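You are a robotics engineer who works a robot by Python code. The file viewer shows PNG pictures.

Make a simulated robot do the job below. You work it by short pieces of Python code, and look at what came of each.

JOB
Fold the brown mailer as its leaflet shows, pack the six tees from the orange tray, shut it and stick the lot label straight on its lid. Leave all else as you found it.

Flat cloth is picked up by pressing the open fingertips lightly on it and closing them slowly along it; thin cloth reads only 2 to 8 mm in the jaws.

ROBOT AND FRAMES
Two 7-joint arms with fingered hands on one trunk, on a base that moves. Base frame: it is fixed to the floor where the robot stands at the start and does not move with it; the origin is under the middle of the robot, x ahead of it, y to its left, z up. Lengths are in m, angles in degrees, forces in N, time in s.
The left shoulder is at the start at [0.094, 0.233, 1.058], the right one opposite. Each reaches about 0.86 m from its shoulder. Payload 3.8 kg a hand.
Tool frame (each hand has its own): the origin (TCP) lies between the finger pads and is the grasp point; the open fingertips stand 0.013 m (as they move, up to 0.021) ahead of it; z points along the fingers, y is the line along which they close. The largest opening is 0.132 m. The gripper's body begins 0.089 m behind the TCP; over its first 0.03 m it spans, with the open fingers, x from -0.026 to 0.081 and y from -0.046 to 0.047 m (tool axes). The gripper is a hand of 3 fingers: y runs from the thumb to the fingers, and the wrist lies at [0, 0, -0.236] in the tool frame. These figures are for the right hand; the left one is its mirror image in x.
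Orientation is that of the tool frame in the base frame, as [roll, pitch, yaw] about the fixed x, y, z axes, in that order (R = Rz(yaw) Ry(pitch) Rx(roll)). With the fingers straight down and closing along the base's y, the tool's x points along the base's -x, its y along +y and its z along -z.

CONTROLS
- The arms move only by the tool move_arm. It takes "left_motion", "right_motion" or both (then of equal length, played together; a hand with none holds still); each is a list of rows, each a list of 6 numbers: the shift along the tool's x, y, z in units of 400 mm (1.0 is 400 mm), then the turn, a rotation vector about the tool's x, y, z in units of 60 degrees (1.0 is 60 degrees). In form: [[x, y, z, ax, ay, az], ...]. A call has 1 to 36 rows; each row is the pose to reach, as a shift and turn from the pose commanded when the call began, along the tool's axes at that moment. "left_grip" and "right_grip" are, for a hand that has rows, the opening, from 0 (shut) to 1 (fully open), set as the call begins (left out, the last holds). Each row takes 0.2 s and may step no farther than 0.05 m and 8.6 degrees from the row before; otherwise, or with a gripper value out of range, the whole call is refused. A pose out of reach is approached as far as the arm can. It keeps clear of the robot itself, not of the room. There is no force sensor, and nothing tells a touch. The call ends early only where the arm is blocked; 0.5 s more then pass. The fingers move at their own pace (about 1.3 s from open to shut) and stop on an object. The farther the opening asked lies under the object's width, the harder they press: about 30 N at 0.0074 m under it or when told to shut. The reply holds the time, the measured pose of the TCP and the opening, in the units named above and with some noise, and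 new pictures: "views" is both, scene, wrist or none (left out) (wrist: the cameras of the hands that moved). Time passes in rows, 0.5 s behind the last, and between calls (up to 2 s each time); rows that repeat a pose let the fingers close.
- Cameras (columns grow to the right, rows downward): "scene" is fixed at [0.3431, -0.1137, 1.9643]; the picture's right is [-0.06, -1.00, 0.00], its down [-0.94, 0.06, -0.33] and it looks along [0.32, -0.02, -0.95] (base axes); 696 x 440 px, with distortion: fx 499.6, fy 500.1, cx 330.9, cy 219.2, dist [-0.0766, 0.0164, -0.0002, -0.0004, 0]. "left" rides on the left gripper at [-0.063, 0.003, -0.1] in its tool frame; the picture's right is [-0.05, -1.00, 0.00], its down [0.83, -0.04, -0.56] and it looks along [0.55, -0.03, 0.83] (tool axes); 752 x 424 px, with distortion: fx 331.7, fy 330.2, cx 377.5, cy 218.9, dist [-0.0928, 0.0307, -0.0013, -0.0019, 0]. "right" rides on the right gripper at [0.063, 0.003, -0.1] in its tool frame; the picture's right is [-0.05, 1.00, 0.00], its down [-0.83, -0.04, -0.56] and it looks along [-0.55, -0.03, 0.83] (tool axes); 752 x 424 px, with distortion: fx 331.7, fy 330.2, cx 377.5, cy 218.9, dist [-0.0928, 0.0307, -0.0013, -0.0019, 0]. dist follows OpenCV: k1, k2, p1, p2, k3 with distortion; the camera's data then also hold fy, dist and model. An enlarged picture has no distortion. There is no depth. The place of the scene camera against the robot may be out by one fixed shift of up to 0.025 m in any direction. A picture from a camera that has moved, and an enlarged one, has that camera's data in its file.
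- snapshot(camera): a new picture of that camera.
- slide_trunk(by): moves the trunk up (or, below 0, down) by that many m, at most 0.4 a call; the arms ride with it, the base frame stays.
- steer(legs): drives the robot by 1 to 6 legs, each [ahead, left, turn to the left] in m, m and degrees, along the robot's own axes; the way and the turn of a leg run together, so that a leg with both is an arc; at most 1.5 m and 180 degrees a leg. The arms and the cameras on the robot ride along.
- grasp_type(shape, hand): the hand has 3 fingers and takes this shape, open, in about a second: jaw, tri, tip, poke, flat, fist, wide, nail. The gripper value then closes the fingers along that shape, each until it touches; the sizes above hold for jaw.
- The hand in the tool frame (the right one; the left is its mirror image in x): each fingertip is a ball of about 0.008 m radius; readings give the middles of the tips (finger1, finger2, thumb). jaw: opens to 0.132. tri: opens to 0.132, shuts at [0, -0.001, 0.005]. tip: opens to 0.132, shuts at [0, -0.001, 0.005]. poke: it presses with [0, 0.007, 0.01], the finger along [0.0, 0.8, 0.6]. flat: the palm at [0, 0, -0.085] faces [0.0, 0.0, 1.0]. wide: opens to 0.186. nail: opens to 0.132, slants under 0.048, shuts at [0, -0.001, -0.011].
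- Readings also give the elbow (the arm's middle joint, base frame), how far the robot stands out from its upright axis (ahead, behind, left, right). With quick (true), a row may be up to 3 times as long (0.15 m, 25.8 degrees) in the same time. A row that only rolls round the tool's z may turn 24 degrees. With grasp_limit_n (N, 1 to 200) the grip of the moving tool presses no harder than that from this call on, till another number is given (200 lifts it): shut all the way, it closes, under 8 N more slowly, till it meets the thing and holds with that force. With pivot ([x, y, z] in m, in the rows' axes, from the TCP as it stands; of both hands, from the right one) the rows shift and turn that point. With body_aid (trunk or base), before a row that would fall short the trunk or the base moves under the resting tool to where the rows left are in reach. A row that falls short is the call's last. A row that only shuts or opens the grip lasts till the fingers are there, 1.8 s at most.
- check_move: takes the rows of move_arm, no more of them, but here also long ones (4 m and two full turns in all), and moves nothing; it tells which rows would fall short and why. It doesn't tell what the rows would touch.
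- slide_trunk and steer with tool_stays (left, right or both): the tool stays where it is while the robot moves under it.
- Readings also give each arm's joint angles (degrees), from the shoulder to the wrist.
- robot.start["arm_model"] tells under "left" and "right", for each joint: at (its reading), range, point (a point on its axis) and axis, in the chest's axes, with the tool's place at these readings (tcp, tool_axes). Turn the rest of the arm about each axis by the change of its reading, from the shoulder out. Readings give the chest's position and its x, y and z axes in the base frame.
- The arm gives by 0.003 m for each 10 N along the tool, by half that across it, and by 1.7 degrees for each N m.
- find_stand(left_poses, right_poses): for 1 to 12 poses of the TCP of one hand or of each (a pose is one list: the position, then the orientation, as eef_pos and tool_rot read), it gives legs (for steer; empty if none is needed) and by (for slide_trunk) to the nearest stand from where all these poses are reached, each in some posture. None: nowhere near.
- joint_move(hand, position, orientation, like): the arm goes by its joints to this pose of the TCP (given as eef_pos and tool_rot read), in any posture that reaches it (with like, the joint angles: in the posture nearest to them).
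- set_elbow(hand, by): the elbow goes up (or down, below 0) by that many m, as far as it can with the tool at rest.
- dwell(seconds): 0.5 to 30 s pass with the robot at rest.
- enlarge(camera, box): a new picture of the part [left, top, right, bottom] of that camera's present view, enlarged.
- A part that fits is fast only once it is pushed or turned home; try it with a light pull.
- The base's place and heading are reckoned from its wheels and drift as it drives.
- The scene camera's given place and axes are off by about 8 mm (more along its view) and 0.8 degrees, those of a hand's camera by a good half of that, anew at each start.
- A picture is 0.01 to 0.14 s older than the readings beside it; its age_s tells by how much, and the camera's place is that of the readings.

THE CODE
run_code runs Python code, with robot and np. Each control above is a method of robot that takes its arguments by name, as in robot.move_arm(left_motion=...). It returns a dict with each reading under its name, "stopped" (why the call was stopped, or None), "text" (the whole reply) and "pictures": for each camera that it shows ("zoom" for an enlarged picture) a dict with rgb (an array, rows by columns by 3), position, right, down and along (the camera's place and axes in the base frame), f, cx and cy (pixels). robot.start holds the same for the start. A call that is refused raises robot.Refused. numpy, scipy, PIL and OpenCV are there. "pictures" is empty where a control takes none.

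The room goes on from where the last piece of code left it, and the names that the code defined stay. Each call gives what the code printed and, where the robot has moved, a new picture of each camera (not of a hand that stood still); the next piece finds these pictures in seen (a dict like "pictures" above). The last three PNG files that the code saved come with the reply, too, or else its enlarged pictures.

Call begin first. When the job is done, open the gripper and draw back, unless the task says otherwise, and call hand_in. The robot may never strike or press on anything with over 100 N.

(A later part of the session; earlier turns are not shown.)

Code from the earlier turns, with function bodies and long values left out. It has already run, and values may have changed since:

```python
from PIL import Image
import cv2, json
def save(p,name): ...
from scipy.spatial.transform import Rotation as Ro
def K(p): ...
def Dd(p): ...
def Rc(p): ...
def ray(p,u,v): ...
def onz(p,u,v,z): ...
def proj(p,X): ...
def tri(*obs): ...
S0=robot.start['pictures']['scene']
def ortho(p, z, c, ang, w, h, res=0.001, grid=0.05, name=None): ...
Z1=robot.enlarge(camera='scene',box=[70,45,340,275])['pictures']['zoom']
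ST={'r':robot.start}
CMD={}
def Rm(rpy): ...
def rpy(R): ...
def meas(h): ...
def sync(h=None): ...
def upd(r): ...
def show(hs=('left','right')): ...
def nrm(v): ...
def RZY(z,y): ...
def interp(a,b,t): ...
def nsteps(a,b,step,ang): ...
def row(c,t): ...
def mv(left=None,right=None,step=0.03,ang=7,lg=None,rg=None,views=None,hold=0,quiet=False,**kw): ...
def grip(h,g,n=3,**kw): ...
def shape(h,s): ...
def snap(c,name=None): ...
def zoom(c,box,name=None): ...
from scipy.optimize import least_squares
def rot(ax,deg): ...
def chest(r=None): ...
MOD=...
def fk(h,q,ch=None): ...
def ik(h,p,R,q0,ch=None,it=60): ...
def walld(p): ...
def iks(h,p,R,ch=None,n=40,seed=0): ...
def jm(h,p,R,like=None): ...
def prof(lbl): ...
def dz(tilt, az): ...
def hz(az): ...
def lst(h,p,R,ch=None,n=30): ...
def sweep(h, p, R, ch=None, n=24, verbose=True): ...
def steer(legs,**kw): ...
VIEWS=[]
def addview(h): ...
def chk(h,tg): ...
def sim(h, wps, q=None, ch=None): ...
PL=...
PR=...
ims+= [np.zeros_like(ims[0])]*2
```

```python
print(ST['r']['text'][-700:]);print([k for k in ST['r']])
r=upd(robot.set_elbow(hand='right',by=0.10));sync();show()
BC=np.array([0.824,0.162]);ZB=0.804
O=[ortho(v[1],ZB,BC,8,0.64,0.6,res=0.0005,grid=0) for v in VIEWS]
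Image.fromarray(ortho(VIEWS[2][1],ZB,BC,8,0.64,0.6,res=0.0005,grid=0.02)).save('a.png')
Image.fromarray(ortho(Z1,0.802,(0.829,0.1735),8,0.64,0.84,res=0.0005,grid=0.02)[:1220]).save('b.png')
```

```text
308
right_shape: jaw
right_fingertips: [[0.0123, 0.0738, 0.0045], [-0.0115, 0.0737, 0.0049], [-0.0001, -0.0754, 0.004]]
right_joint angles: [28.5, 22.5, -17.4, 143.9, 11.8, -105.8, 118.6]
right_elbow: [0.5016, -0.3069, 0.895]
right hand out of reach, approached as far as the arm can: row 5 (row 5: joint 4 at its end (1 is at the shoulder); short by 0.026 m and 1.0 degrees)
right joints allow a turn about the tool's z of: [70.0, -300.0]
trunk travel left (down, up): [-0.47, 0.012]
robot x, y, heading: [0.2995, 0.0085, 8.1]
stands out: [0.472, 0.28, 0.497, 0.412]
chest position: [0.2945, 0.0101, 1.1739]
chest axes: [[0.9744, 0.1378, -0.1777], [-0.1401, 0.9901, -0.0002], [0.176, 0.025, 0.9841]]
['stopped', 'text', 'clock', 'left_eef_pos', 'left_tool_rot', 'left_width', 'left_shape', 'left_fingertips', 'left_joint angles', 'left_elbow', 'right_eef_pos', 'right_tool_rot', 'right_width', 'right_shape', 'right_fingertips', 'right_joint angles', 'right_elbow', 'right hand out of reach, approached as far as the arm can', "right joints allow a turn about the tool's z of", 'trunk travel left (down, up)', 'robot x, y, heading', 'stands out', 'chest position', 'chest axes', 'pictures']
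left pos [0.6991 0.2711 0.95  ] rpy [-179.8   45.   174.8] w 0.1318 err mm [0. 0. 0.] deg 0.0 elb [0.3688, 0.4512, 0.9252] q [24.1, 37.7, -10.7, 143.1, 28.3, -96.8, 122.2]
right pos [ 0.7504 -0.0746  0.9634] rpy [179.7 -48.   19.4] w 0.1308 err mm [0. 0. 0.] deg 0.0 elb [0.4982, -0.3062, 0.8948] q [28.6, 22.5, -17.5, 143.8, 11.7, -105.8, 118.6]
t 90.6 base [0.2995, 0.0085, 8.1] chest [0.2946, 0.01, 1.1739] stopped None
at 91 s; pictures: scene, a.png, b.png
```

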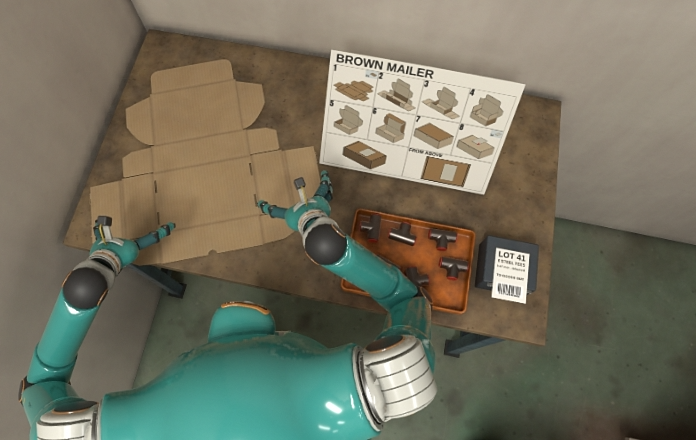

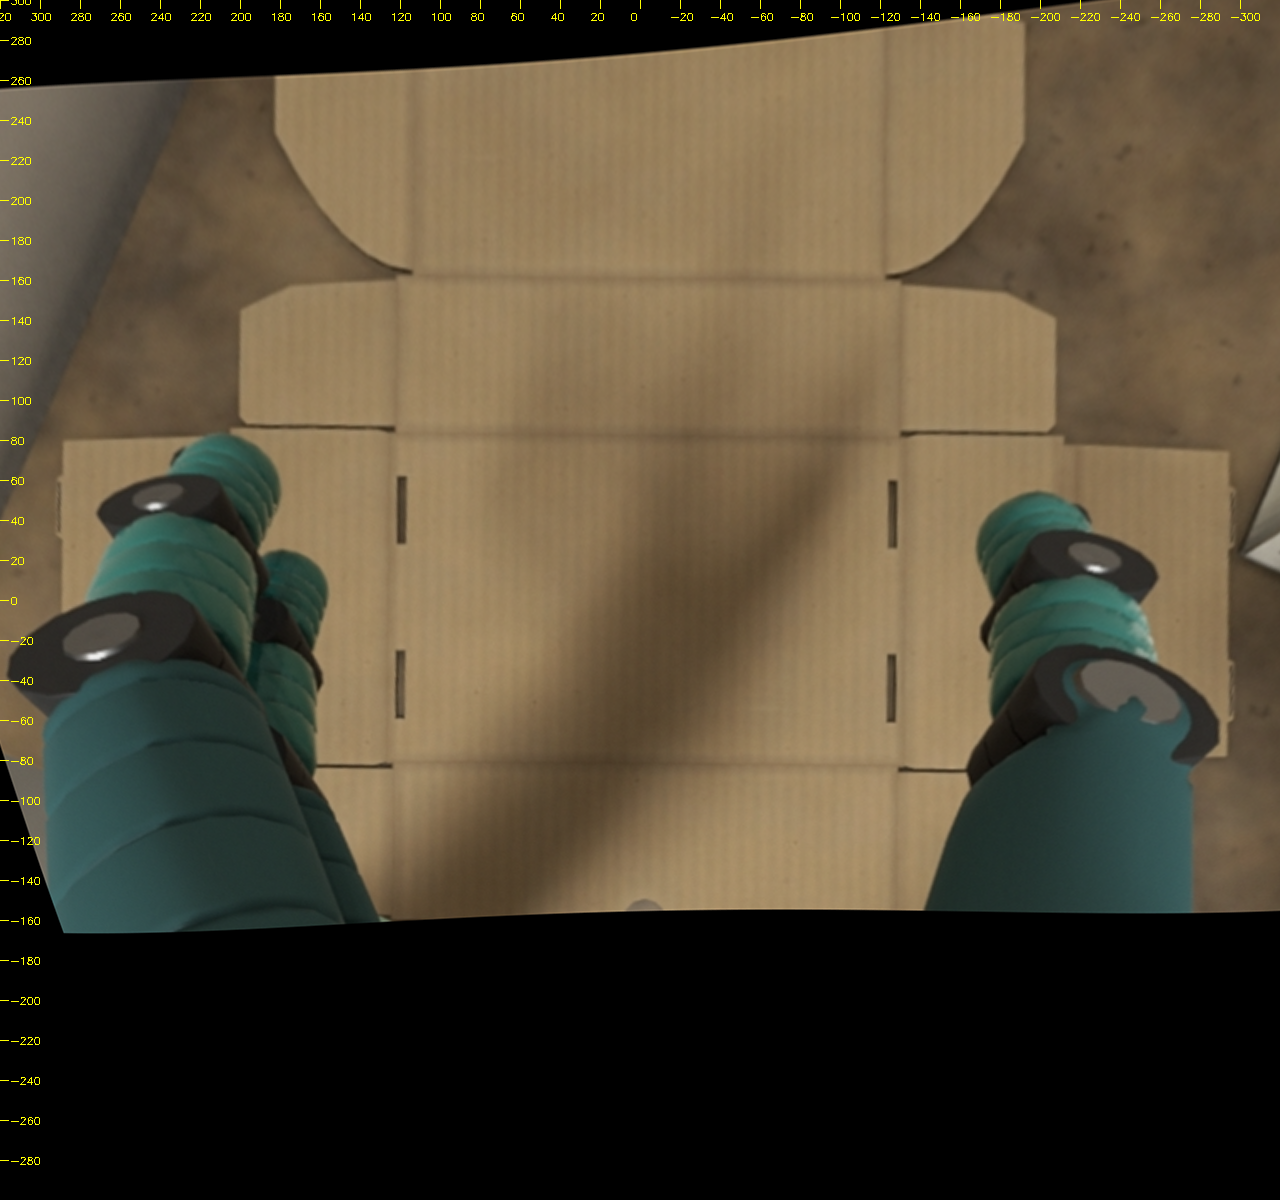

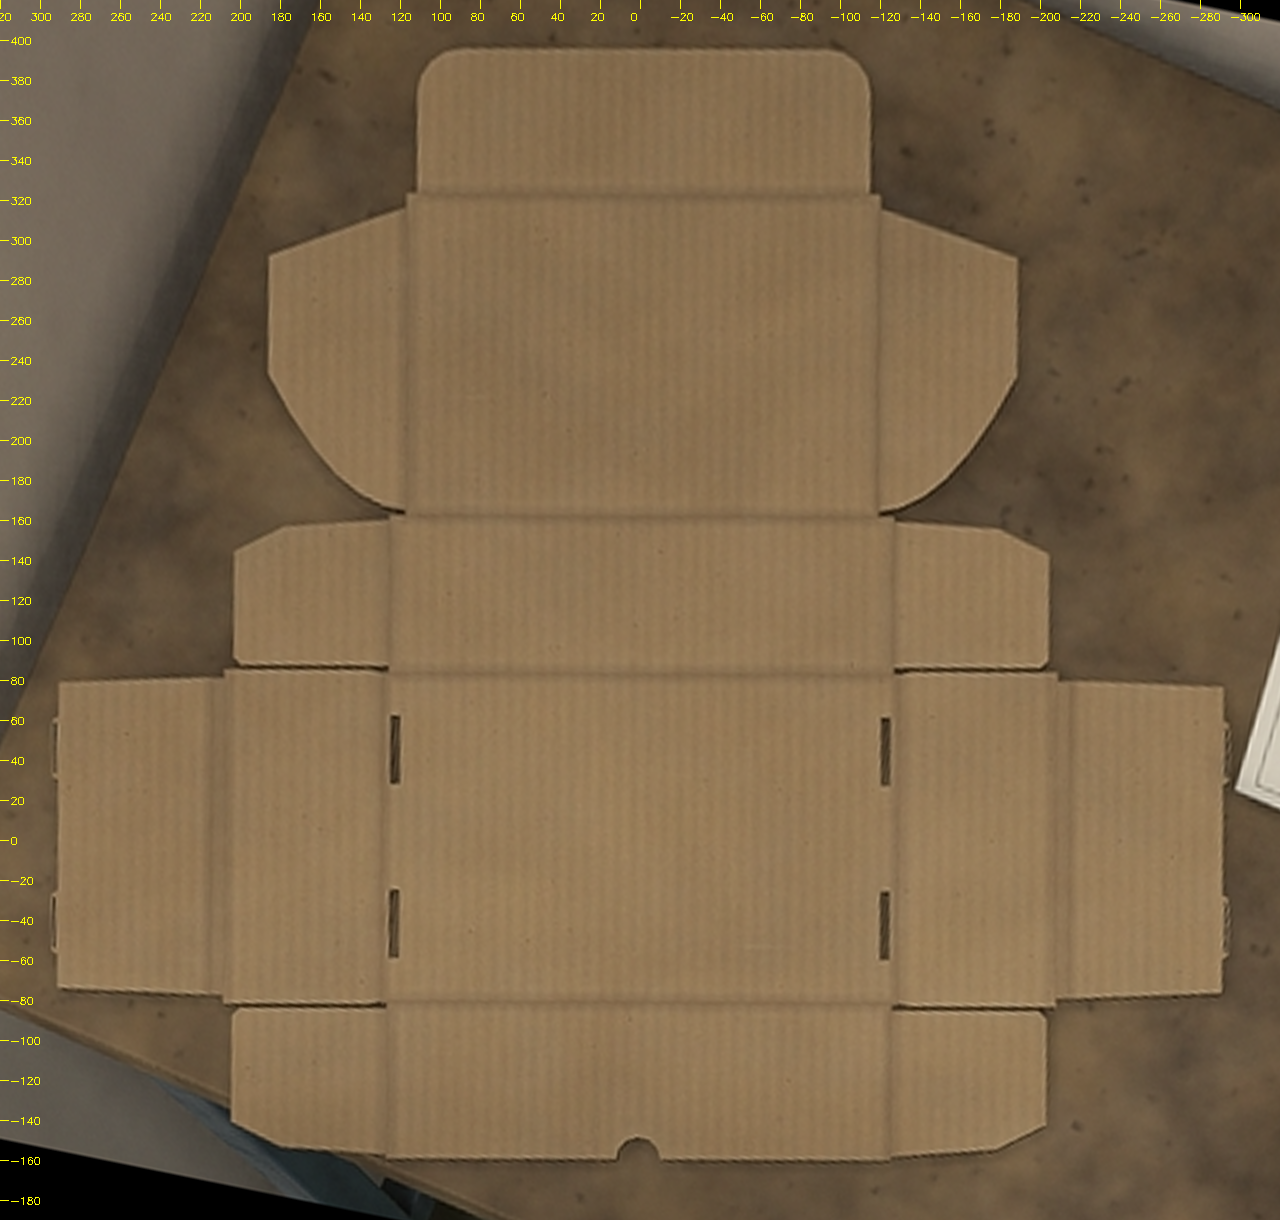

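```python
REF=ortho(Z1,0.802,(0.829,0.1735),8,0.64,0.84,res=0.0005,grid=0)
FE=[(46,122),(-41,123),(44,-122),(-42,-122),(-152,1),(85,126),(85,-127),(-81,126),(-81,-126),(162,120),(162,-122),(83,205),(83,-207),(-81,206),(-81,-205),(79,290),(77,-291),(-74,291),(-76,-291),(150,195),(150,-196),(-145,-195),(320,116),(320,-118),(290,185),(290,-188)]
def hp(im):
    g=cv2.cvtColor(im,cv2.COLOR_RGB2GRAY).astype('float32');g=np.log(g+8);return cv2.GaussianBlur(g,(0,0),1.5)-cv2.GaussianBlur(g,(0,0),14)
RH=hp(REF);OBS=[]
for iv,(h,p,pose) in enumerate(VIEWS):
    im=ortho(p,ZB,BC+hz(98)[:2]*-0.003,8,0.64,0.84,res=0.0005,grid=0);H=hp(im)
    hsv=cv2.cvtColor(im,cv2.COLOR_RGB2HSV);bad=((hsv[...,0]>35)&(hsv[...,0]<110))|(hsv[...,2]<3)
    for jf,(u,v) in enumerate(FE):
        x,y=int(640-2*v),int(840-2*u);s=44 if jf<4 else 30;m=16
        if bad[y-s-m:y+s+m,max(0,x-s-m):x+s+m].mean()>0.02 or x-s-m<0 or x+s+m>1280: continue
        M=cv2.matchTemplate(H[y-s-m:y+s+m,x-s-m:x+s+m],RH[y-s:y+s,x-s:x+s],cv2.TM_CCOEFF_NORMED);_,mx,_,(a,b)=cv2.minMaxLoc(M)
        if mx<0.6 or a in(0,2*m) or b in(0,2*m): continue
        da=(M[b,a-1]-M[b,a+1])/2/(M[b,a-1]-2*mx+M[b,a+1]);db=(M[b-1,a]-M[b+1,a])/2/(M[b-1,a]-2*mx+M[b+1,a])
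        uu=(u-(b+db-m)/2)/1000;vv=(v-(a+da-m)/2)/1000-0.003
        P=np.r_[BC,ZB]+uu*hz(8)+vv*hz(98);OBS.append((iv,jf,proj(p,P)[0]))
print(len(OBS),np.bincount([o[0] for o in OBS]))
def corr(p,x):
    q=dict(p);R=Rc(p);R2=R@Ro.from_rotvec(x[3:]).as_matrix();q['position']=np.array(p['position'])+R@x[:3];q['right'],q['down'],q['along']=R2.T;return q
P0=np.array([np.r_[BC,0]+u/1000*hz(8)+(v/1000-0.003)*hz(98) for u,v in FE])[:,:2]
def resid(x):
    c={'left':x[:6],'right':x[6:12]};z=x[12];P=x[13:].reshape(-1,2);V=[corr(p,c[h]) for h,p,_ in VIEWS]
    e=[proj(V[i],np.r_[P[j],z])[0]-uv for i,j,uv in OBS]
    return np.r_[np.ravel(e),x[:3]/0.004,x[3:6]/0.008,x[6:9]/0.004,x[9:12]/0.008,((P-P0)/0.02).ravel()]
x0=np.r_[np.zeros(12),ZB,P0.ravel()];sol=least_squares(resid,x0,loss='soft_l1',x_scale=0.001)
print(np.std(resid(x0)[:2*len(OBS)]),np.std(resid(sol.x)[:2*len(OBS)]),sol.x[:13])
CAL={'left':sol.x[:6],'right':sol.x[6:12]};PF=sol.x[13:].reshape(-1,2);ZB=sol.x[12]
cnt=np.bincount([o[1] for o in OBS],minlength=len(FE));good=[j for j in range(len(FE)) if cnt[j]>=2]
print(cnt);print(PF[:4],PF[:4].mean(0))
```

```text
129 [12 14 15 12 12  9 17 13 11 14]
1.4311964171369662 0.7520789997322148 [ 0.001   0.0011  0.0038  0.0032  0.0019  0.0041  0.0032  0.0034  0.0016  0.0077 -0.0011  0.0043  0.8025]
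[ 9  6  7  7  2 10  8  3  7  9  8  3  6  4  3  5  5  1  1  6  7  0  2  3  3  4]
[[0.8541 0.2841]
 [0.768  0.2739]
 [0.8841 0.0428]
 [0.7992 0.0314]] [0.8264 0.158 ]
at 91 s; pictures: none, as the robot has not moved
```

```python
SO=[]
for j in good:
    u,v=FE[j];P=np.array([0.829,0.1735,0.802])+u/1000*hz(8)+v/1000*hz(98);SO.append((np.r_[PF[j],ZB],proj(S0,P)[0]))
def fitscene(SO):
    f=lambda x:np.r_[np.ravel([proj(corr(S0,x),P)[0]-uv for P,uv in SO])*2,x[:3]/0.015,x[3:]/0.012]
    s=least_squares(f,np.zeros(6),x_scale=0.001,loss='soft_l1');print(s.x,np.std(f(s.x)[:-6])/2);return s.x
CAL['scene']=fitscene(SO)
def fix(c,p,ref=None):
    # apply the mount correction (given in the plain camera's axes) to a plain or enlarged picture
    if ref is None: return corr(p,CAL[c])
    R0=Rc(ref);x=CAL[c];Rw=R0@Ro.from_rotvec(x[3:]).as_matrix()@R0.T
    q=dict(p);q['position']=np.array(p['position'])+R0@x[:3];q['right'],q['down'],q['along']=(Rw@Rc(p)).T;return q
print(np.abs(Rc(Z1)-Rc(S0)).max())
def snap(c,name=None):
    p=corr(robot.snapshot(camera=c)['pictures'][c],CAL[c])
    if name: save(p,name)
    return p
def zoom(c,box,name=None):
    p=corr(robot.enlarge(camera=c,box=[int(b) for b in box])['pictures']['zoom'],CAL[c])
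    if name: save(p,name)
    return p
def tips(h):
    p,R=meas(h);return p+np.array(ST['r'][h+'_fingertips'])@R.T
z=zoom('scene',[80,150,350,270]);im=np.asarray(z['rgb']).astype('uint8').copy();im=cv2.resize(im,None,fx=2,fy=2,interpolation=cv2.INTER_CUBIC)
for h in('left','right'):
    for u,v in proj(z,tips(h)): cv2.circle(im,(int(2*u+1),int(2*v+1)),3,(255,0,0),-1)
Image.fromarray(im).save('a.png')
A=np.array([FE[j] for j in good])/1000;Bq=PF[good]
def fit2(A,Bq):
    a=A-A.mean(0);b=Bq-Bq.mean(0);th=np.arctan2((a[:,0]*b[:,1]-a[:,1]*b[:,0]).sum(),(a*b).sum());Rr=np.array([[np.cos(th),-np.sin(th)],[np.sin(th),np.cos(th)]]);return Bq.mean(0)-Rr@A.mean(0),np.degrees(th),np.sqrt((b*b).sum()/(a*a).sum())
print(fit2(A-[0.0015,0.0005],Bq))
```

```text
[ 0.0181  0.0086  0.0052  0.0031 -0.0032  0.0071] 0.14784930240033275
0.0
(array([0.8262, 0.1586]), np.float64(7.598302790350358), np.float64(0.9975450450713605))
at 91 s; pictures: a.png
```

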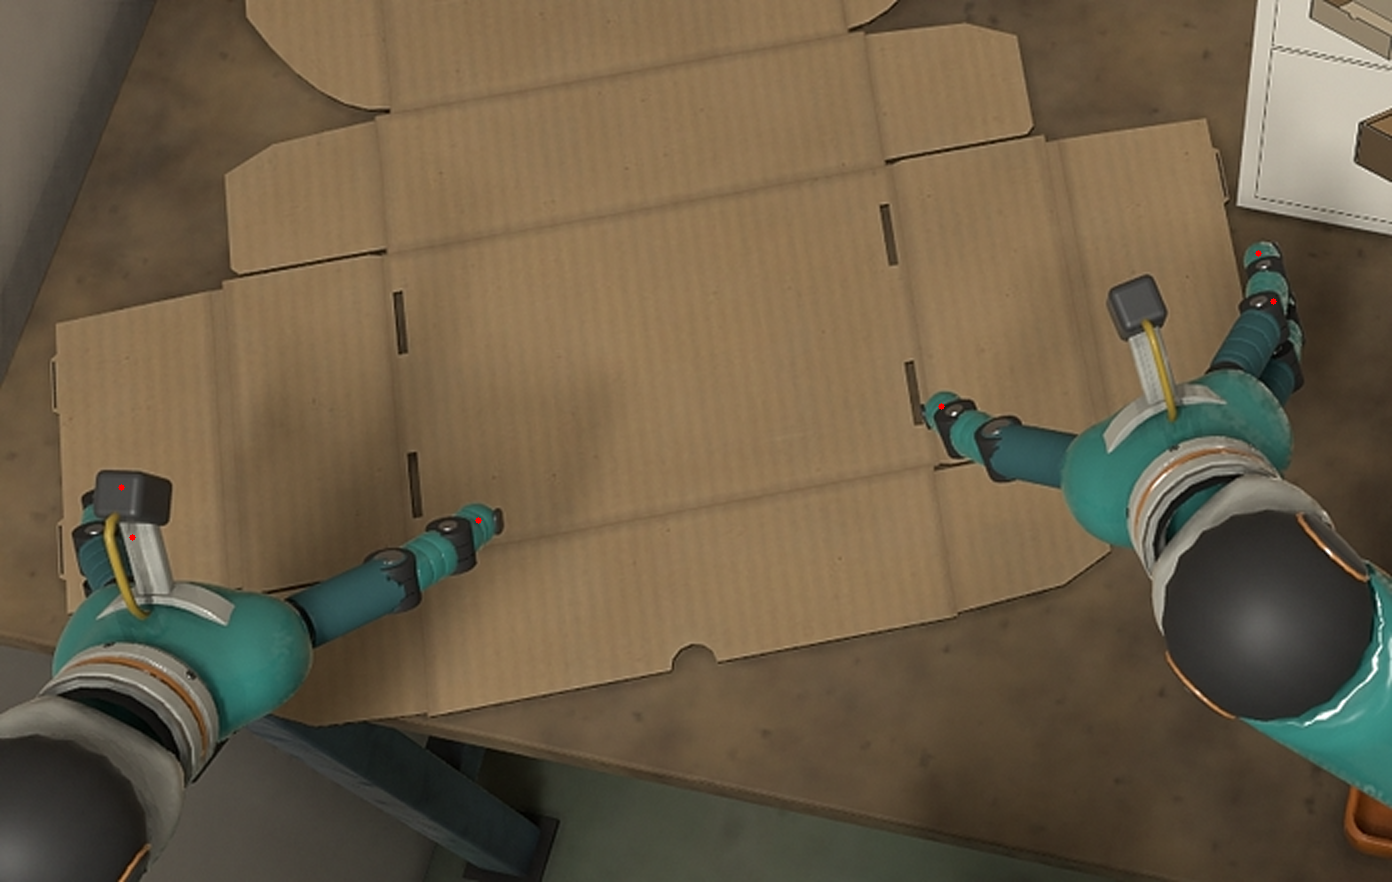

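```python
WC=np.array([0.718,0.510,0]);ZT=0.7995
BX=dict(c=np.array([0.8262,0.1586]),a=7.6)
def BR(): return rot([0,0,1],BX['a'])
def B(u,v,w): return np.r_[BX['c'],ZT]+BR()@np.array([u,v,w],float)/1000     # mm in the box frame, w above the table
def Bi(p): return np.round((np.array(p)-np.r_[BX['c'],ZT])@BR()*1000,1)
def BD(u,v,w): return BR()@nrm([u,v,w])
def bz(t,az): return dz(t,az+BX['a'])
def bh(az): return hz(az+BX['a'])
# panels: name -> (parent, hinge point, axis, polygon) in flat mm
def mk():
    P={'base':(None,None,None,[(-82,-130),(82,-130),(82,130),(-82,130)])}
    P['F']=('base',(-82,0),(0,1,0),[(-82,-126),(-160,-126),(-160,126),(-82,126)])
    P['K']=('base',(82,0),(0,-1,0),[(82,-126),(160,-126),(160,126),(82,126)])
    P['lid']=('K',(160,0),(0,-1,0),[(160,-118),(321,-118),(321,118),(160,118)])
    P['tuck']=('lid',(321,0),(0,-1,0),[(321,-113),(375,-113),(388,-107),(394,-93),(394,93),(388,107),(375,113),(321,113)])
    for s,n in((1,'L'),(-1,'R')):
        ax=(s,0,0)
        P['eF'+n]=('F',(0,126*s),ax,[(-85,126*s),(-85,203*s),(-142,203*s),(-155,178*s),(-158,126*s)])
        P['eK'+n]=('K',(0,126*s),ax,[(85,126*s),(85,203*s),(142,203*s),(155,178*s),(158,126*s)])
        P['o'+n]=('base',(0,130*s),ax,[(-83,130*s),(83,130*s),(83,208*s),(-83,208*s)])
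        P['s'+n]=('o'+n,(0,208*s),ax,[(-79,208*s),(79,208*s),(79,216*s),(-79,216*s)])
        P['i'+n]=('s'+n,(0,216*s),ax,[(-79,216*s),(79,216*s),(76,291*s),(-76,291*s)])
        P['w'+n]=('lid',(0,118*s),ax,[(163,118*s),(168,135*s),(180,151*s),(203,170*s),(232,187*s),(290,187*s),(314,118*s)])
    return P
PAN=mk();ANG={k:0. for k in PAN}
def ptf(n,A=None):
    A=A or ANG;par,hp_,ax,_=PAN[n]
    if par is None: return np.eye(3),np.zeros(3)
    R,t=ptf(par,A);Q=rot(ax,A[n]);c=np.r_[hp_,1.5];return R@Q,t+R@(c-Q@c)
def pp(n,u,v,w=1.5,A=None):
    R,t=ptf(n,A);return R@np.array([u,v,w],float)+t
def overlay(p,name=None,sc=1,A=None,w=1.5,tipsof=()):
    im=np.asarray(p['rgb']).astype('uint8').copy()
    if sc!=1: im=cv2.resize(im,None,fx=sc,fy=sc,interpolation=cv2.INTER_CUBIC)
    for n in PAN:
        V=np.array([B(*pp(n,u,v,w,A)) for u,v in PAN[n][3]])
        for a,b in zip(V,np.roll(V,-1,0)):
            X=np.linspace(a,b,12);Y=(X-p['position'])@Rc(p);m=(Y[:,2]>0.02)&(np.hypot(Y[:,0],Y[:,1])<1.5*Y[:,2])
            if m.sum()>1: cv2.polylines(im,[np.int32(((proj(p,X[m])+0.5)*sc-0.5)*8)],False,(0,255,255),1,cv2.LINE_AA,3)
    for h in tipsof:
        for u,v in proj(p,tips(h)): cv2.circle(im,(int(sc*u),int(sc*v)),2,(255,0,0),-1)
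    if name: Image.fromarray(im).save(name)
    return im
_mv0=mv
def mv(*a,**k):
    r=_mv0(*a,**k)
    for key in r:
        if 'out of reach' in key or 'short' in key:
            print('SHORT',key,r[key]);sync(key.split()[0]) if key.split()[0] in CMD else sync()
    return r
def show(hs=('left','right')):
    r=ST['r']
    for h in hs:
        p,R=meas(h);pc,Rc_=CMD[h];e=r[h+'_elbow']
        print(h,'B',Bi(p),'w',r[h+'_width'],'err',np.round((p-pc)@BR()*1000,1),'%.1fdeg'%np.degrees(Ro.from_matrix(R@Rc_.T).magnitude()),'elb z %.3f wall %.2f'%(e[2],walld(e)),'q',np.round(r[h+'_joint angles']).astype(int),'tips',Bi(tips(h)).tolist())
mv(right=(B(-20,-190,170),RZY(bz(35,20),bh(-70))),step=0.04)
r=upd(robot.set_elbow(hand='right',by=0.10));show()
shape('right','nail');grip('right',0.36)
zoom('right',[250,110,510,260],'a.png');print(ST['r']['right_fingertips'])
```

```text
right B [ -22.  -189.7  169.1] w 0.1308 err [-2.   0.3 -0.9] 0.5deg elb z 0.941 wall 0.77 q [  47   19  -12  118   26 -110  110] tips [[15.5, -254.5, 171.9], [-2.7, -261.0, 158.0], [-46.1, -118.2, 166.3]]
left B [-110.6  128.4  150. ] w 0.1318 err [ 0.5  0.  -0.5] 0.1deg elb z 0.925 wall 0.15 q [ 24  38 -11 143  28 -97 122] tips [[-82.2, 197.7, 154.8], [-98.5, 201.7, 137.3], [-123.9, 53.8, 147.2]]
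right B [ -22.4 -190.1  169.3] w 0.1308 err [-2.4 -0.1 -0.7] 0.2deg elb z 1.044 wall 0.86 q [ 58  45 -35 119  47 -91 134] tips [[14.7, -255.1, 172.5], [-3.4, -261.6, 158.5], [-46.2, -118.5, 166.2]]
[[0.0124, 0.031, -0.0114], [-0.0121, 0.0317, -0.0112], [0.0002, -0.0333, -0.0121]]
at 96 s; pictures: scene, right, a.png
```

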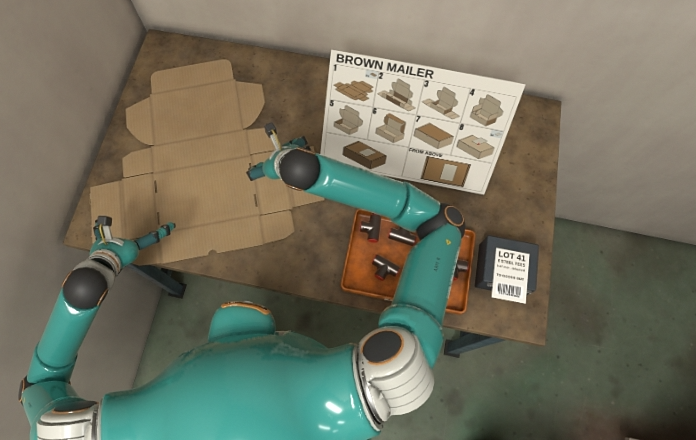

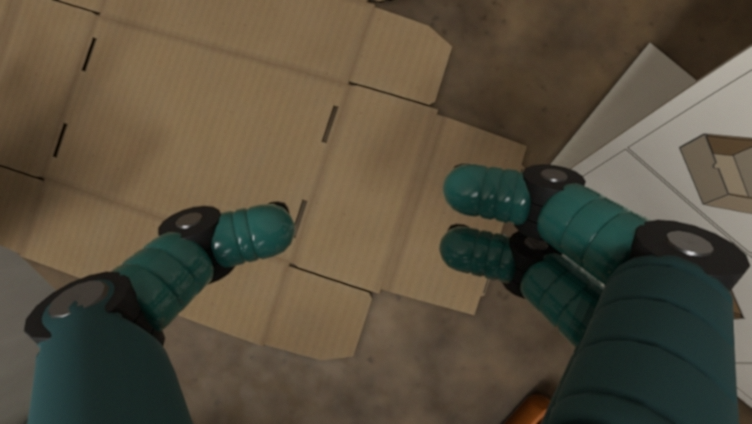

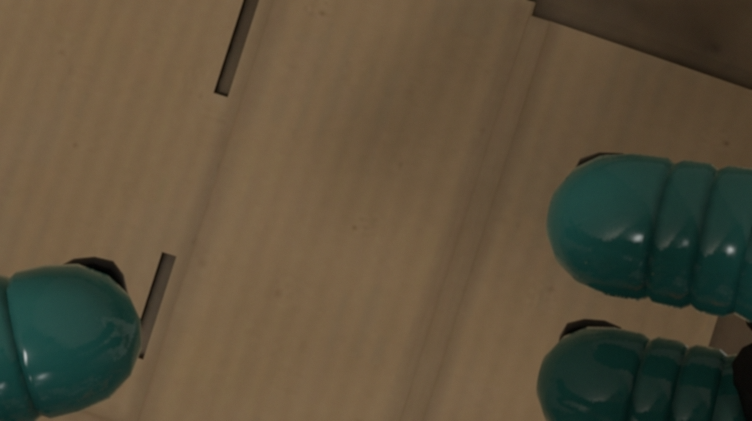

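```python
def at(h,P,R,k):
    # TCP pose that puts tool point k (index of a tip, or a vector in m) at P
    o=np.array(ST['r'][h+'_fingertips'][k]) if isinstance(k,int) else np.array(k,float)
    return (np.array(P)-R@o,R)
def rel(h,du=0,dv=0,dw=0): return (CMD[h][0]+BR()@np.array([du,dv,dw])/1000,CMD[h][1])
grip('left',0.3,n=5)
RL=RZY(bz(25,0),bh(90)); RL=rot(bh(0),4)@RL
print(np.array(ST['r']['left_fingertips'])@RL.T)
w=[(B(-10,70,80),RL),(B(-10,60,30),RL)]
sim('left',w);mv(left=w)
for k in range(9):
    mv(left=(B(-10,60,26-1.5*k),RL),hold=1,quiet=True);print(26-1.5*k,Bi(meas('left')[0]),Bi(tips('left'))[:,2],ST['r']['left_fingertips'])
```

```text
[[ 0.0094  0.0293  0.0026]
 [-0.0128  0.0274 -0.0074]
 [ 0.0051 -0.0284 -0.0067]]
left True [  48.   23.  -25.  105.   21. -107.  130.] elb [0.5034 0.3615 0.9512] wall 0.20
left True [  45.   22.  -29.  101.   18. -100.  130.] elb [0.4877 0.3548 0.9348] wall 0.21
left B [-9.9 57.9 30. ] w 0.0389 err [ 0.1 -2.1  0. ] 0.3deg elb z 0.932 wall 0.22 q [  44   21  -28  100   17 -101  130] tips [[3.1, 85.8, 32.6], [-19.1, 86.8, 22.6], [-8.5, 29.1, 23.3]]
26.0 [-9.2 58.2 25.6] [28.1 18.1 18.9] [[-0.0122, 0.0279, 0.005], [0.0122, 0.0283, 0.0047], [0.0008, -0.0292, 0.0048]]
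24.5 [-9.  58.7 25.2] [27.7 17.7 18.5] [[-0.0122, 0.0279, 0.005], [0.0122, 0.0283, 0.0047], [0.0008, -0.0292, 0.0048]]
23.0 [-8.5 59.  24. ] [26.5 16.5 17.3] [[-0.0122, 0.0279, 0.005], [0.0122, 0.0283, 0.0047], [0.0008, -0.0292, 0.0048]]
21.5 [-10.   58.8  23.9] [26.4 16.4 17.2] [[-0.0122, 0.0279, 0.005], [0.0122, 0.0283, 0.0047], [0.0008, -0.0292, 0.0048]]
20.0 [-8.5 58.9 22.6] [25.1 15.1 15.9] [[-0.0122, 0.0279, 0.005], [0.0122, 0.0283, 0.0047], [0.0008, -0.0292, 0.0048]]
18.5 [-8.4 58.9 22.2] [24.8 14.7 16.5] [[-0.0122, 0.0279, 0.005], [0.0122, 0.0283, 0.0047], [0.0, -0.0284, 0.0041]]
17.0 [-7.  60.  20.6] [23.4 13.3 14.7] [[-0.0122, 0.0279, 0.005], [0.0122, 0.0283, 0.0047], [-0.0003, -0.0284, 0.0044]]
15.5 [-7.4 59.6 21.1] [24.  13.9 14.6] [[-0.0122, 0.0279, 0.005], [0.0122, 0.0283, 0.0047], [0.0001, -0.0293, 0.0046]]
14.0 [-7.2 60.  20.8] [23.8 13.1 14.3] [[-0.0122, 0.0279, 0.005], [0.012, 0.0266, 0.0052], [0.0001, -0.0293, 0.0046]]
at 106 s; pictures: scene, left
```

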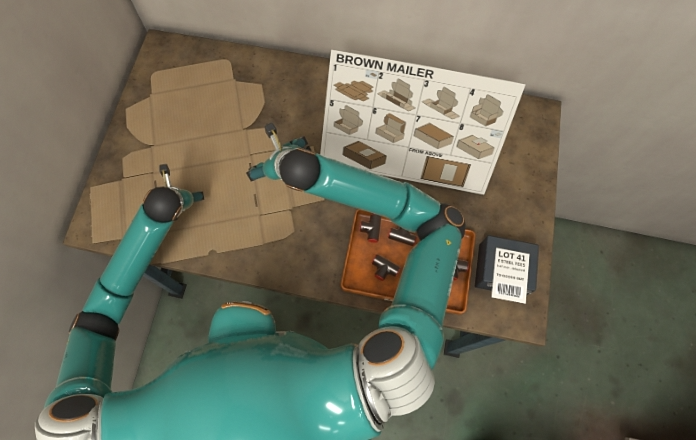

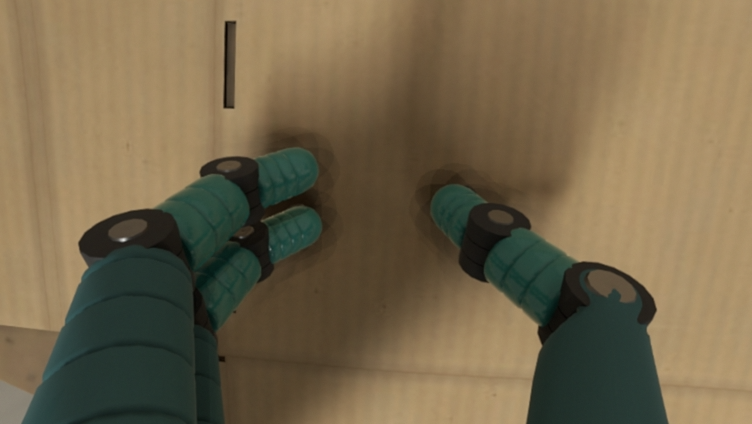

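```python
mv(left=(B(-10,60,16.5),RL),hold=1)
grip('right',0.2);print(ST['r']['right_fingertips'])
RN=RZY(bz(8,0),bh(180))
w=[(B(-100,-130,130),RZY(bz(20,20),bh(-125))),(B(-160,-75,60),RN),(B(-160,-75,20),RN)]
sim('right',w);sweep('right',*w[-1]);
```

```text
left B [-7.3 59.5 21. ] w 0.039 err [ 2.7 -0.5  4.5] 0.6deg elb z 0.931 wall 0.21 q [ 44  21 -29 100  16 -99 130] tips [[5.7, 87.3, 23.9], [-15.9, 88.9, 13.8], [-5.3, 30.6, 14.5]]
[[0.0119, 0.0207, -0.0116], [-0.0112, 0.0206, -0.0109], [0.0003, -0.0219, -0.0123]]
right False [  44.   16.  -23.  118.   28. -113.  170.] elb [ 0.5692 -0.2394  0.9254] wall 0.76
right False [  19.  -21.  -12.  120.  -21. -113.  170.] elb [ 0.3941 -0.0903  0.8788] wall 0.66
right False [  20.  -21.  -10.  116.  -19. -113.  170.] elb [ 0.3968 -0.091   0.8789] wall 0.66
[  53.   17.  -49.  107. -141.  112.   74.] [ 0.5981 -0.2185  0.9517] mg 3 wall 0.73
[  55.   18.  -51.  107.   41. -110. -104.] [ 0.6054 -0.2224  0.9596] mg 5 wall 0.74
[  69.   27.  -68.  108. -124.   96.   89.] [ 0.6565 -0.2397  1.0358] mg 19 wall 0.74
[ 72.  28. -70. 108.  58. -93. -90.] [ 0.6624 -0.2398  1.0483] mg 22 wall 0.74
[ 87.  32. -87. 108.  68. -78. -82.] [ 0.6874 -0.228   1.1273] mg 36 wall 0.72
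[  87.   32.  -87.  108. -112.   78.   98.] [ 0.6876 -0.2276  1.1286] mg 36 wall 0.72
[  99.   31. -100.  108.   75.  -65.  -77.] [ 0.6927 -0.2033  1.1899] mg 36 wall 0.69
[ 100.   31. -101.  108. -105.   64.  103.] [ 0.6926 -0.2018  1.1925] mg 36 wall 0.69
[ 117.   24. -120.  108.   86.  -44.  -73.] [ 0.6735 -0.1422  1.2733] mg 27 wall 0.64
[ 119.   23. -122.  108.  -93.   41.  107.] [ 0.67   -0.1354  1.2798] mg 25 wall 0.64
at 108 s; pictures: scene, right
```

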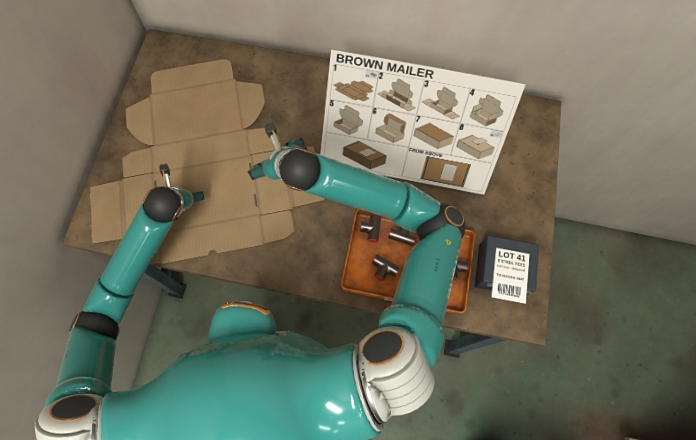

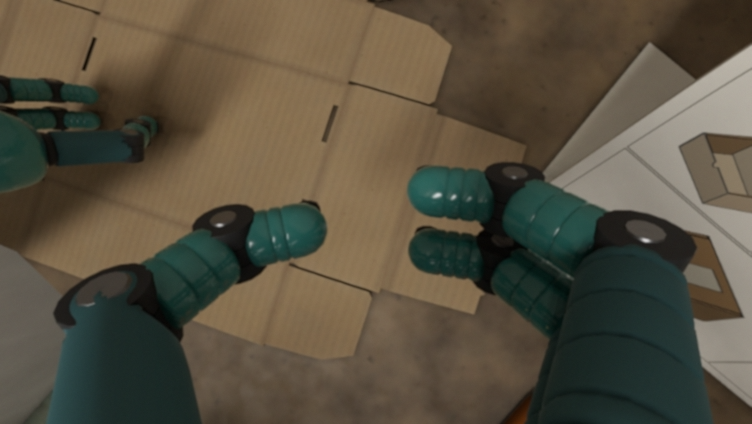

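```python
RN=RZY(bz(8,0),bh(0))
w=[(B(-100,-150,120),RZY(bz(20,20),bh(-35))),at('right',B(-175,-90,50),RN,2),at('right',B(-175,-90,18),RN,2)]
sim('right',w);mv(right=w,hold=1)
def probe(h,d,n,stop=2.5):
    # step along d (mm, box frame) until the hand lags by 'stop' mm more than at first
    d=np.array(d,float);u=BR()@nrm(d);e0=(CMD[h][0]-meas(h)[0])@u*1000;log=[]
    for k in range(n):
        mv(**{h:rel(h,*d)},hold=1,quiet=True);e=(CMD[h][0]-meas(h)[0])@u*1000;log.append(round(e,1))
        if e-max(e0,0)>stop: break
    print('probe',round(e0,1),log);show((h,))
probe('right',(0,0,-1.5),8)
zoom('right',[230,130,480,290],'a.png');
```

```text
right True [ 64.  42. -48. 120.  55. -99. 115.] elb [ 0.6462 -0.325   1.0531] wall 0.82
right True [ 69.  30. -64. 110.  58. -98.  87.] elb [ 0.6592 -0.2528  1.0437] wall 0.75
right True [ 67.  29. -67. 107.  55. -95.  86.] elb [ 0.6519 -0.2541  1.0293] wall 0.75
right B [-156.3  -91.8    9.8] w 0.026 err [-4.7 -1.5  0.9] 0.3deg elb z 1.026 wall 0.75 q [ 66  29 -66 108  55 -95  86] tips [[-137.4, -79.9, 24.1], [-137.3, -103.0, 23.4], [-181.2, -92.3, 18.5]]
probe 0.9 [np.float64(1.5), np.float64(0.3), np.float64(-0.6), np.float64(0.0), np.float64(-0.2), np.float64(0.9), np.float64(-0.2), np.float64(1.1)]
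right B [-156.2  -91.5   -2. ] w 0.0268 err [-4.6 -1.2  1.1] 0.6deg elb z 1.022 wall 0.76 q [ 66  29 -67 107  54 -94  85] tips [[-137.2, -79.6, 12.2], [-137.1, -102.7, 11.5], [-178.7, -91.5, 8.3]]
at 116 s; pictures: scene, right, a.png
```

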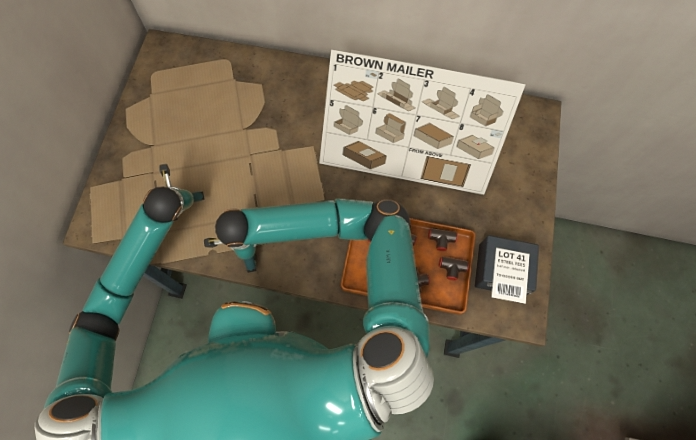

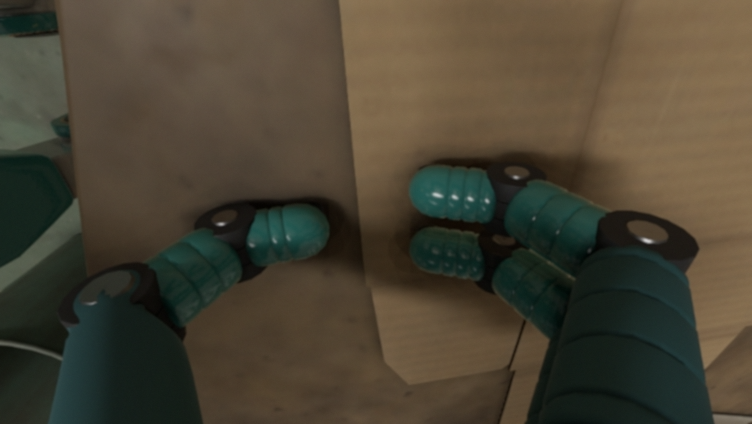

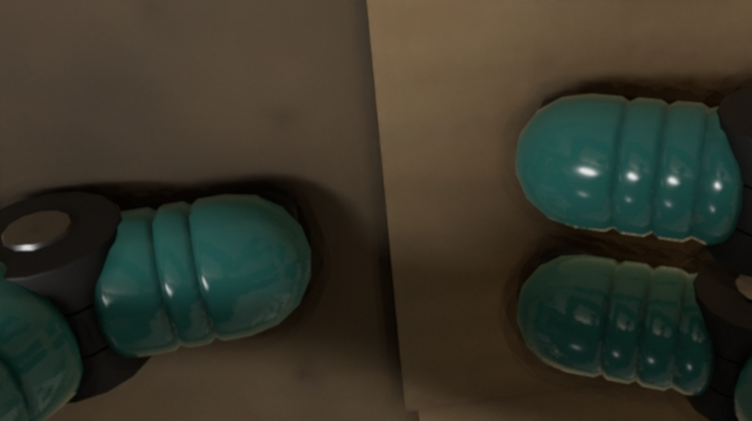

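```python
mv(right=rel('right',0,0,1),quiet=True)
ims=[]
for k in range(6):
    mv(right=rel('right',(10 if k==0 else 3),0,0),step=0.004,hold=1)
    ims.append(cv2.resize(np.asarray(zoom('right',[230,150,480,290])['rgb']).astype('uint8'),(500,280)))
Image.fromarray(np.vstack([np.hstack(ims[i:i+2]) for i in (0,2,4)])).save('a.png')
```

```text
right B [-146.4  -89.7    1.2] w 0.027 err [-4.8  0.6  3.3] 0.9deg elb z 1.023 wall 0.75 q [ 66  29 -66 105  55 -94  84] tips [[-127.3, -77.8, 15.3], [-127.2, -100.9, 14.6], [-170.5, -90.9, 8.9]]
right B [-141.8  -90.4    1.4] w 0.0267 err [-3.2 -0.1  3.5] 0.6deg elb z 1.028 wall 0.76 q [ 67  29 -67 104  55 -93  84] tips [[-122.8, -78.5, 15.6], [-122.8, -101.6, 14.9], [-165.3, -90.6, 10.5]]
right B [-140.8  -90.2    1.3] w 0.0273 err [-5.2  0.1  3.4] 0.7deg elb z 1.026 wall 0.75 q [ 67  29 -67 104  55 -93  84] tips [[-121.8, -78.2, 15.5], [-121.7, -101.3, 14.7], [-165.9, -90.6, 10.4]]
right B [-138.3  -89.4    1. ] w 0.0274 err [-5.7  0.9  3.1] 0.7deg elb z 1.030 wall 0.75 q [ 67  29 -67 104  55 -93  83] tips [[-119.4, -77.4, 15.2], [-119.3, -100.5, 14.4], [-163.3, -89.1, 9.5]]
right B [-134.   -89.3   -0.3] w 0.0272 err [-4.4  1.   1.8] 0.7deg elb z 1.030 wall 0.75 q [ 67  29 -67 103  55 -92  82] tips [[-115.0, -77.3, 13.9], [-114.9, -100.4, 13.1], [-158.4, -88.8, 9.2]]
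right B [-132.3  -90.4   -0.6] w 0.0264 err [-5.7 -0.1  1.5] 0.6deg elb z 1.029 wall 0.75 q [ 67  29 -66 102  56 -92  82] tips [[-113.3, -78.5, 13.6], [-113.3, -101.6, 12.8], [-155.7, -90.5, 8.5]]
at 121 s; pictures: scene, right, a.png
```

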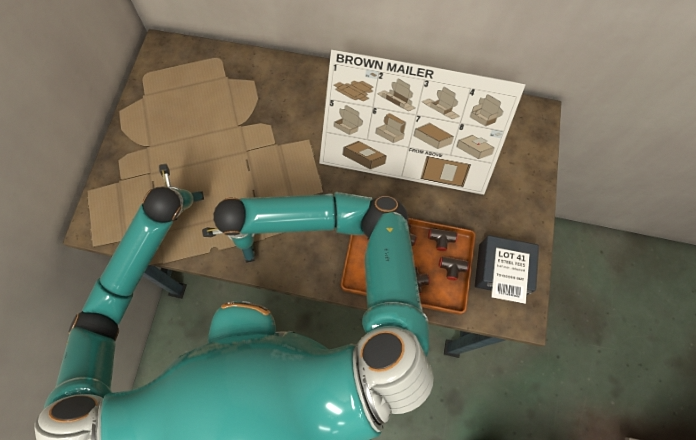

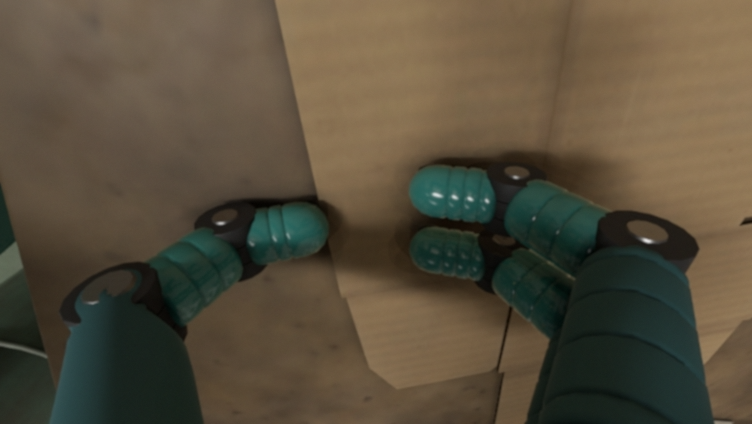

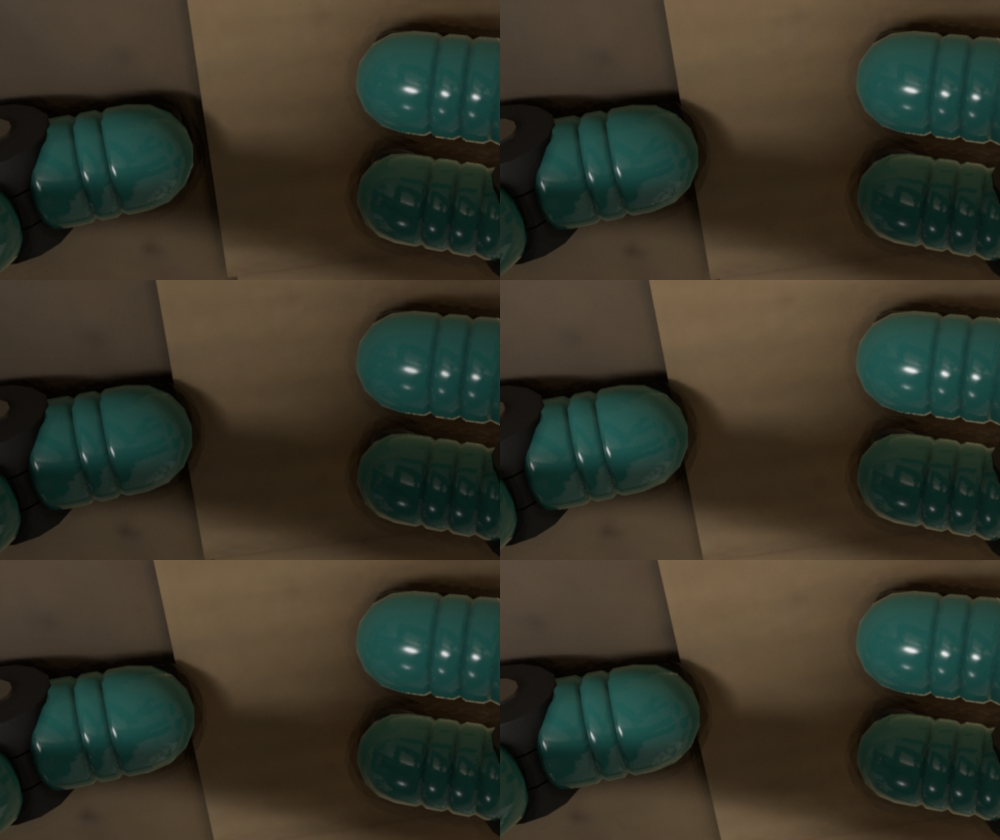

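```python
ims=[]
for k in range(4):
    mv(right=rel('right',0.8+0.5*k,0,4),step=0.002,hold=1)
    ims.append(cv2.resize(np.asarray(zoom('right',[180,130,540,400])['rgb']).astype('uint8'),(560,420)))
Image.fromarray(np.vstack([np.hstack(ims[i:i+2]) for i in (0,2)])).save('a.png')
```

```text
right B [-129.5  -91.4    1.5] w 0.026 err [-3.7 -1.1 -0.4] 0.4deg elb z 1.031 wall 0.75 q [ 67  29 -66 102  55 -92  82] tips [[-110.6, -79.4, 15.7], [-110.5, -102.5, 15.1], [-152.3, -91.5, 9.8]]
right B [-127.3  -90.1    6.4] w 0.026 err [-2.8  0.2  0.5] 0.2deg elb z 1.034 wall 0.75 q [ 68  29 -66 102  56 -93  82] tips [[-108.4, -78.1, 20.8], [-108.4, -101.2, 20.0], [-150.2, -89.7, 16.3]]
right B [-126.2  -91.3    9.9] w 0.026 err [-3.5 -1.   0. ] 0.2deg elb z 1.035 wall 0.75 q [ 68  29 -66 102  56 -93  82] tips [[-107.3, -79.4, 24.2], [-107.2, -102.5, 23.5], [-149.1, -91.0, 19.9]]
right B [-121.8  -91.2   13.8] w 0.026 err [-1.4 -0.9 -0.1] 0.2deg elb z 1.037 wall 0.75 q [ 68  29 -65 102  57 -93  81] tips [[-102.9, -79.3, 28.1], [-102.9, -102.4, 27.4], [-144.7, -90.8, 23.8]]
at 126 s; pictures: scene, right, a.png
```

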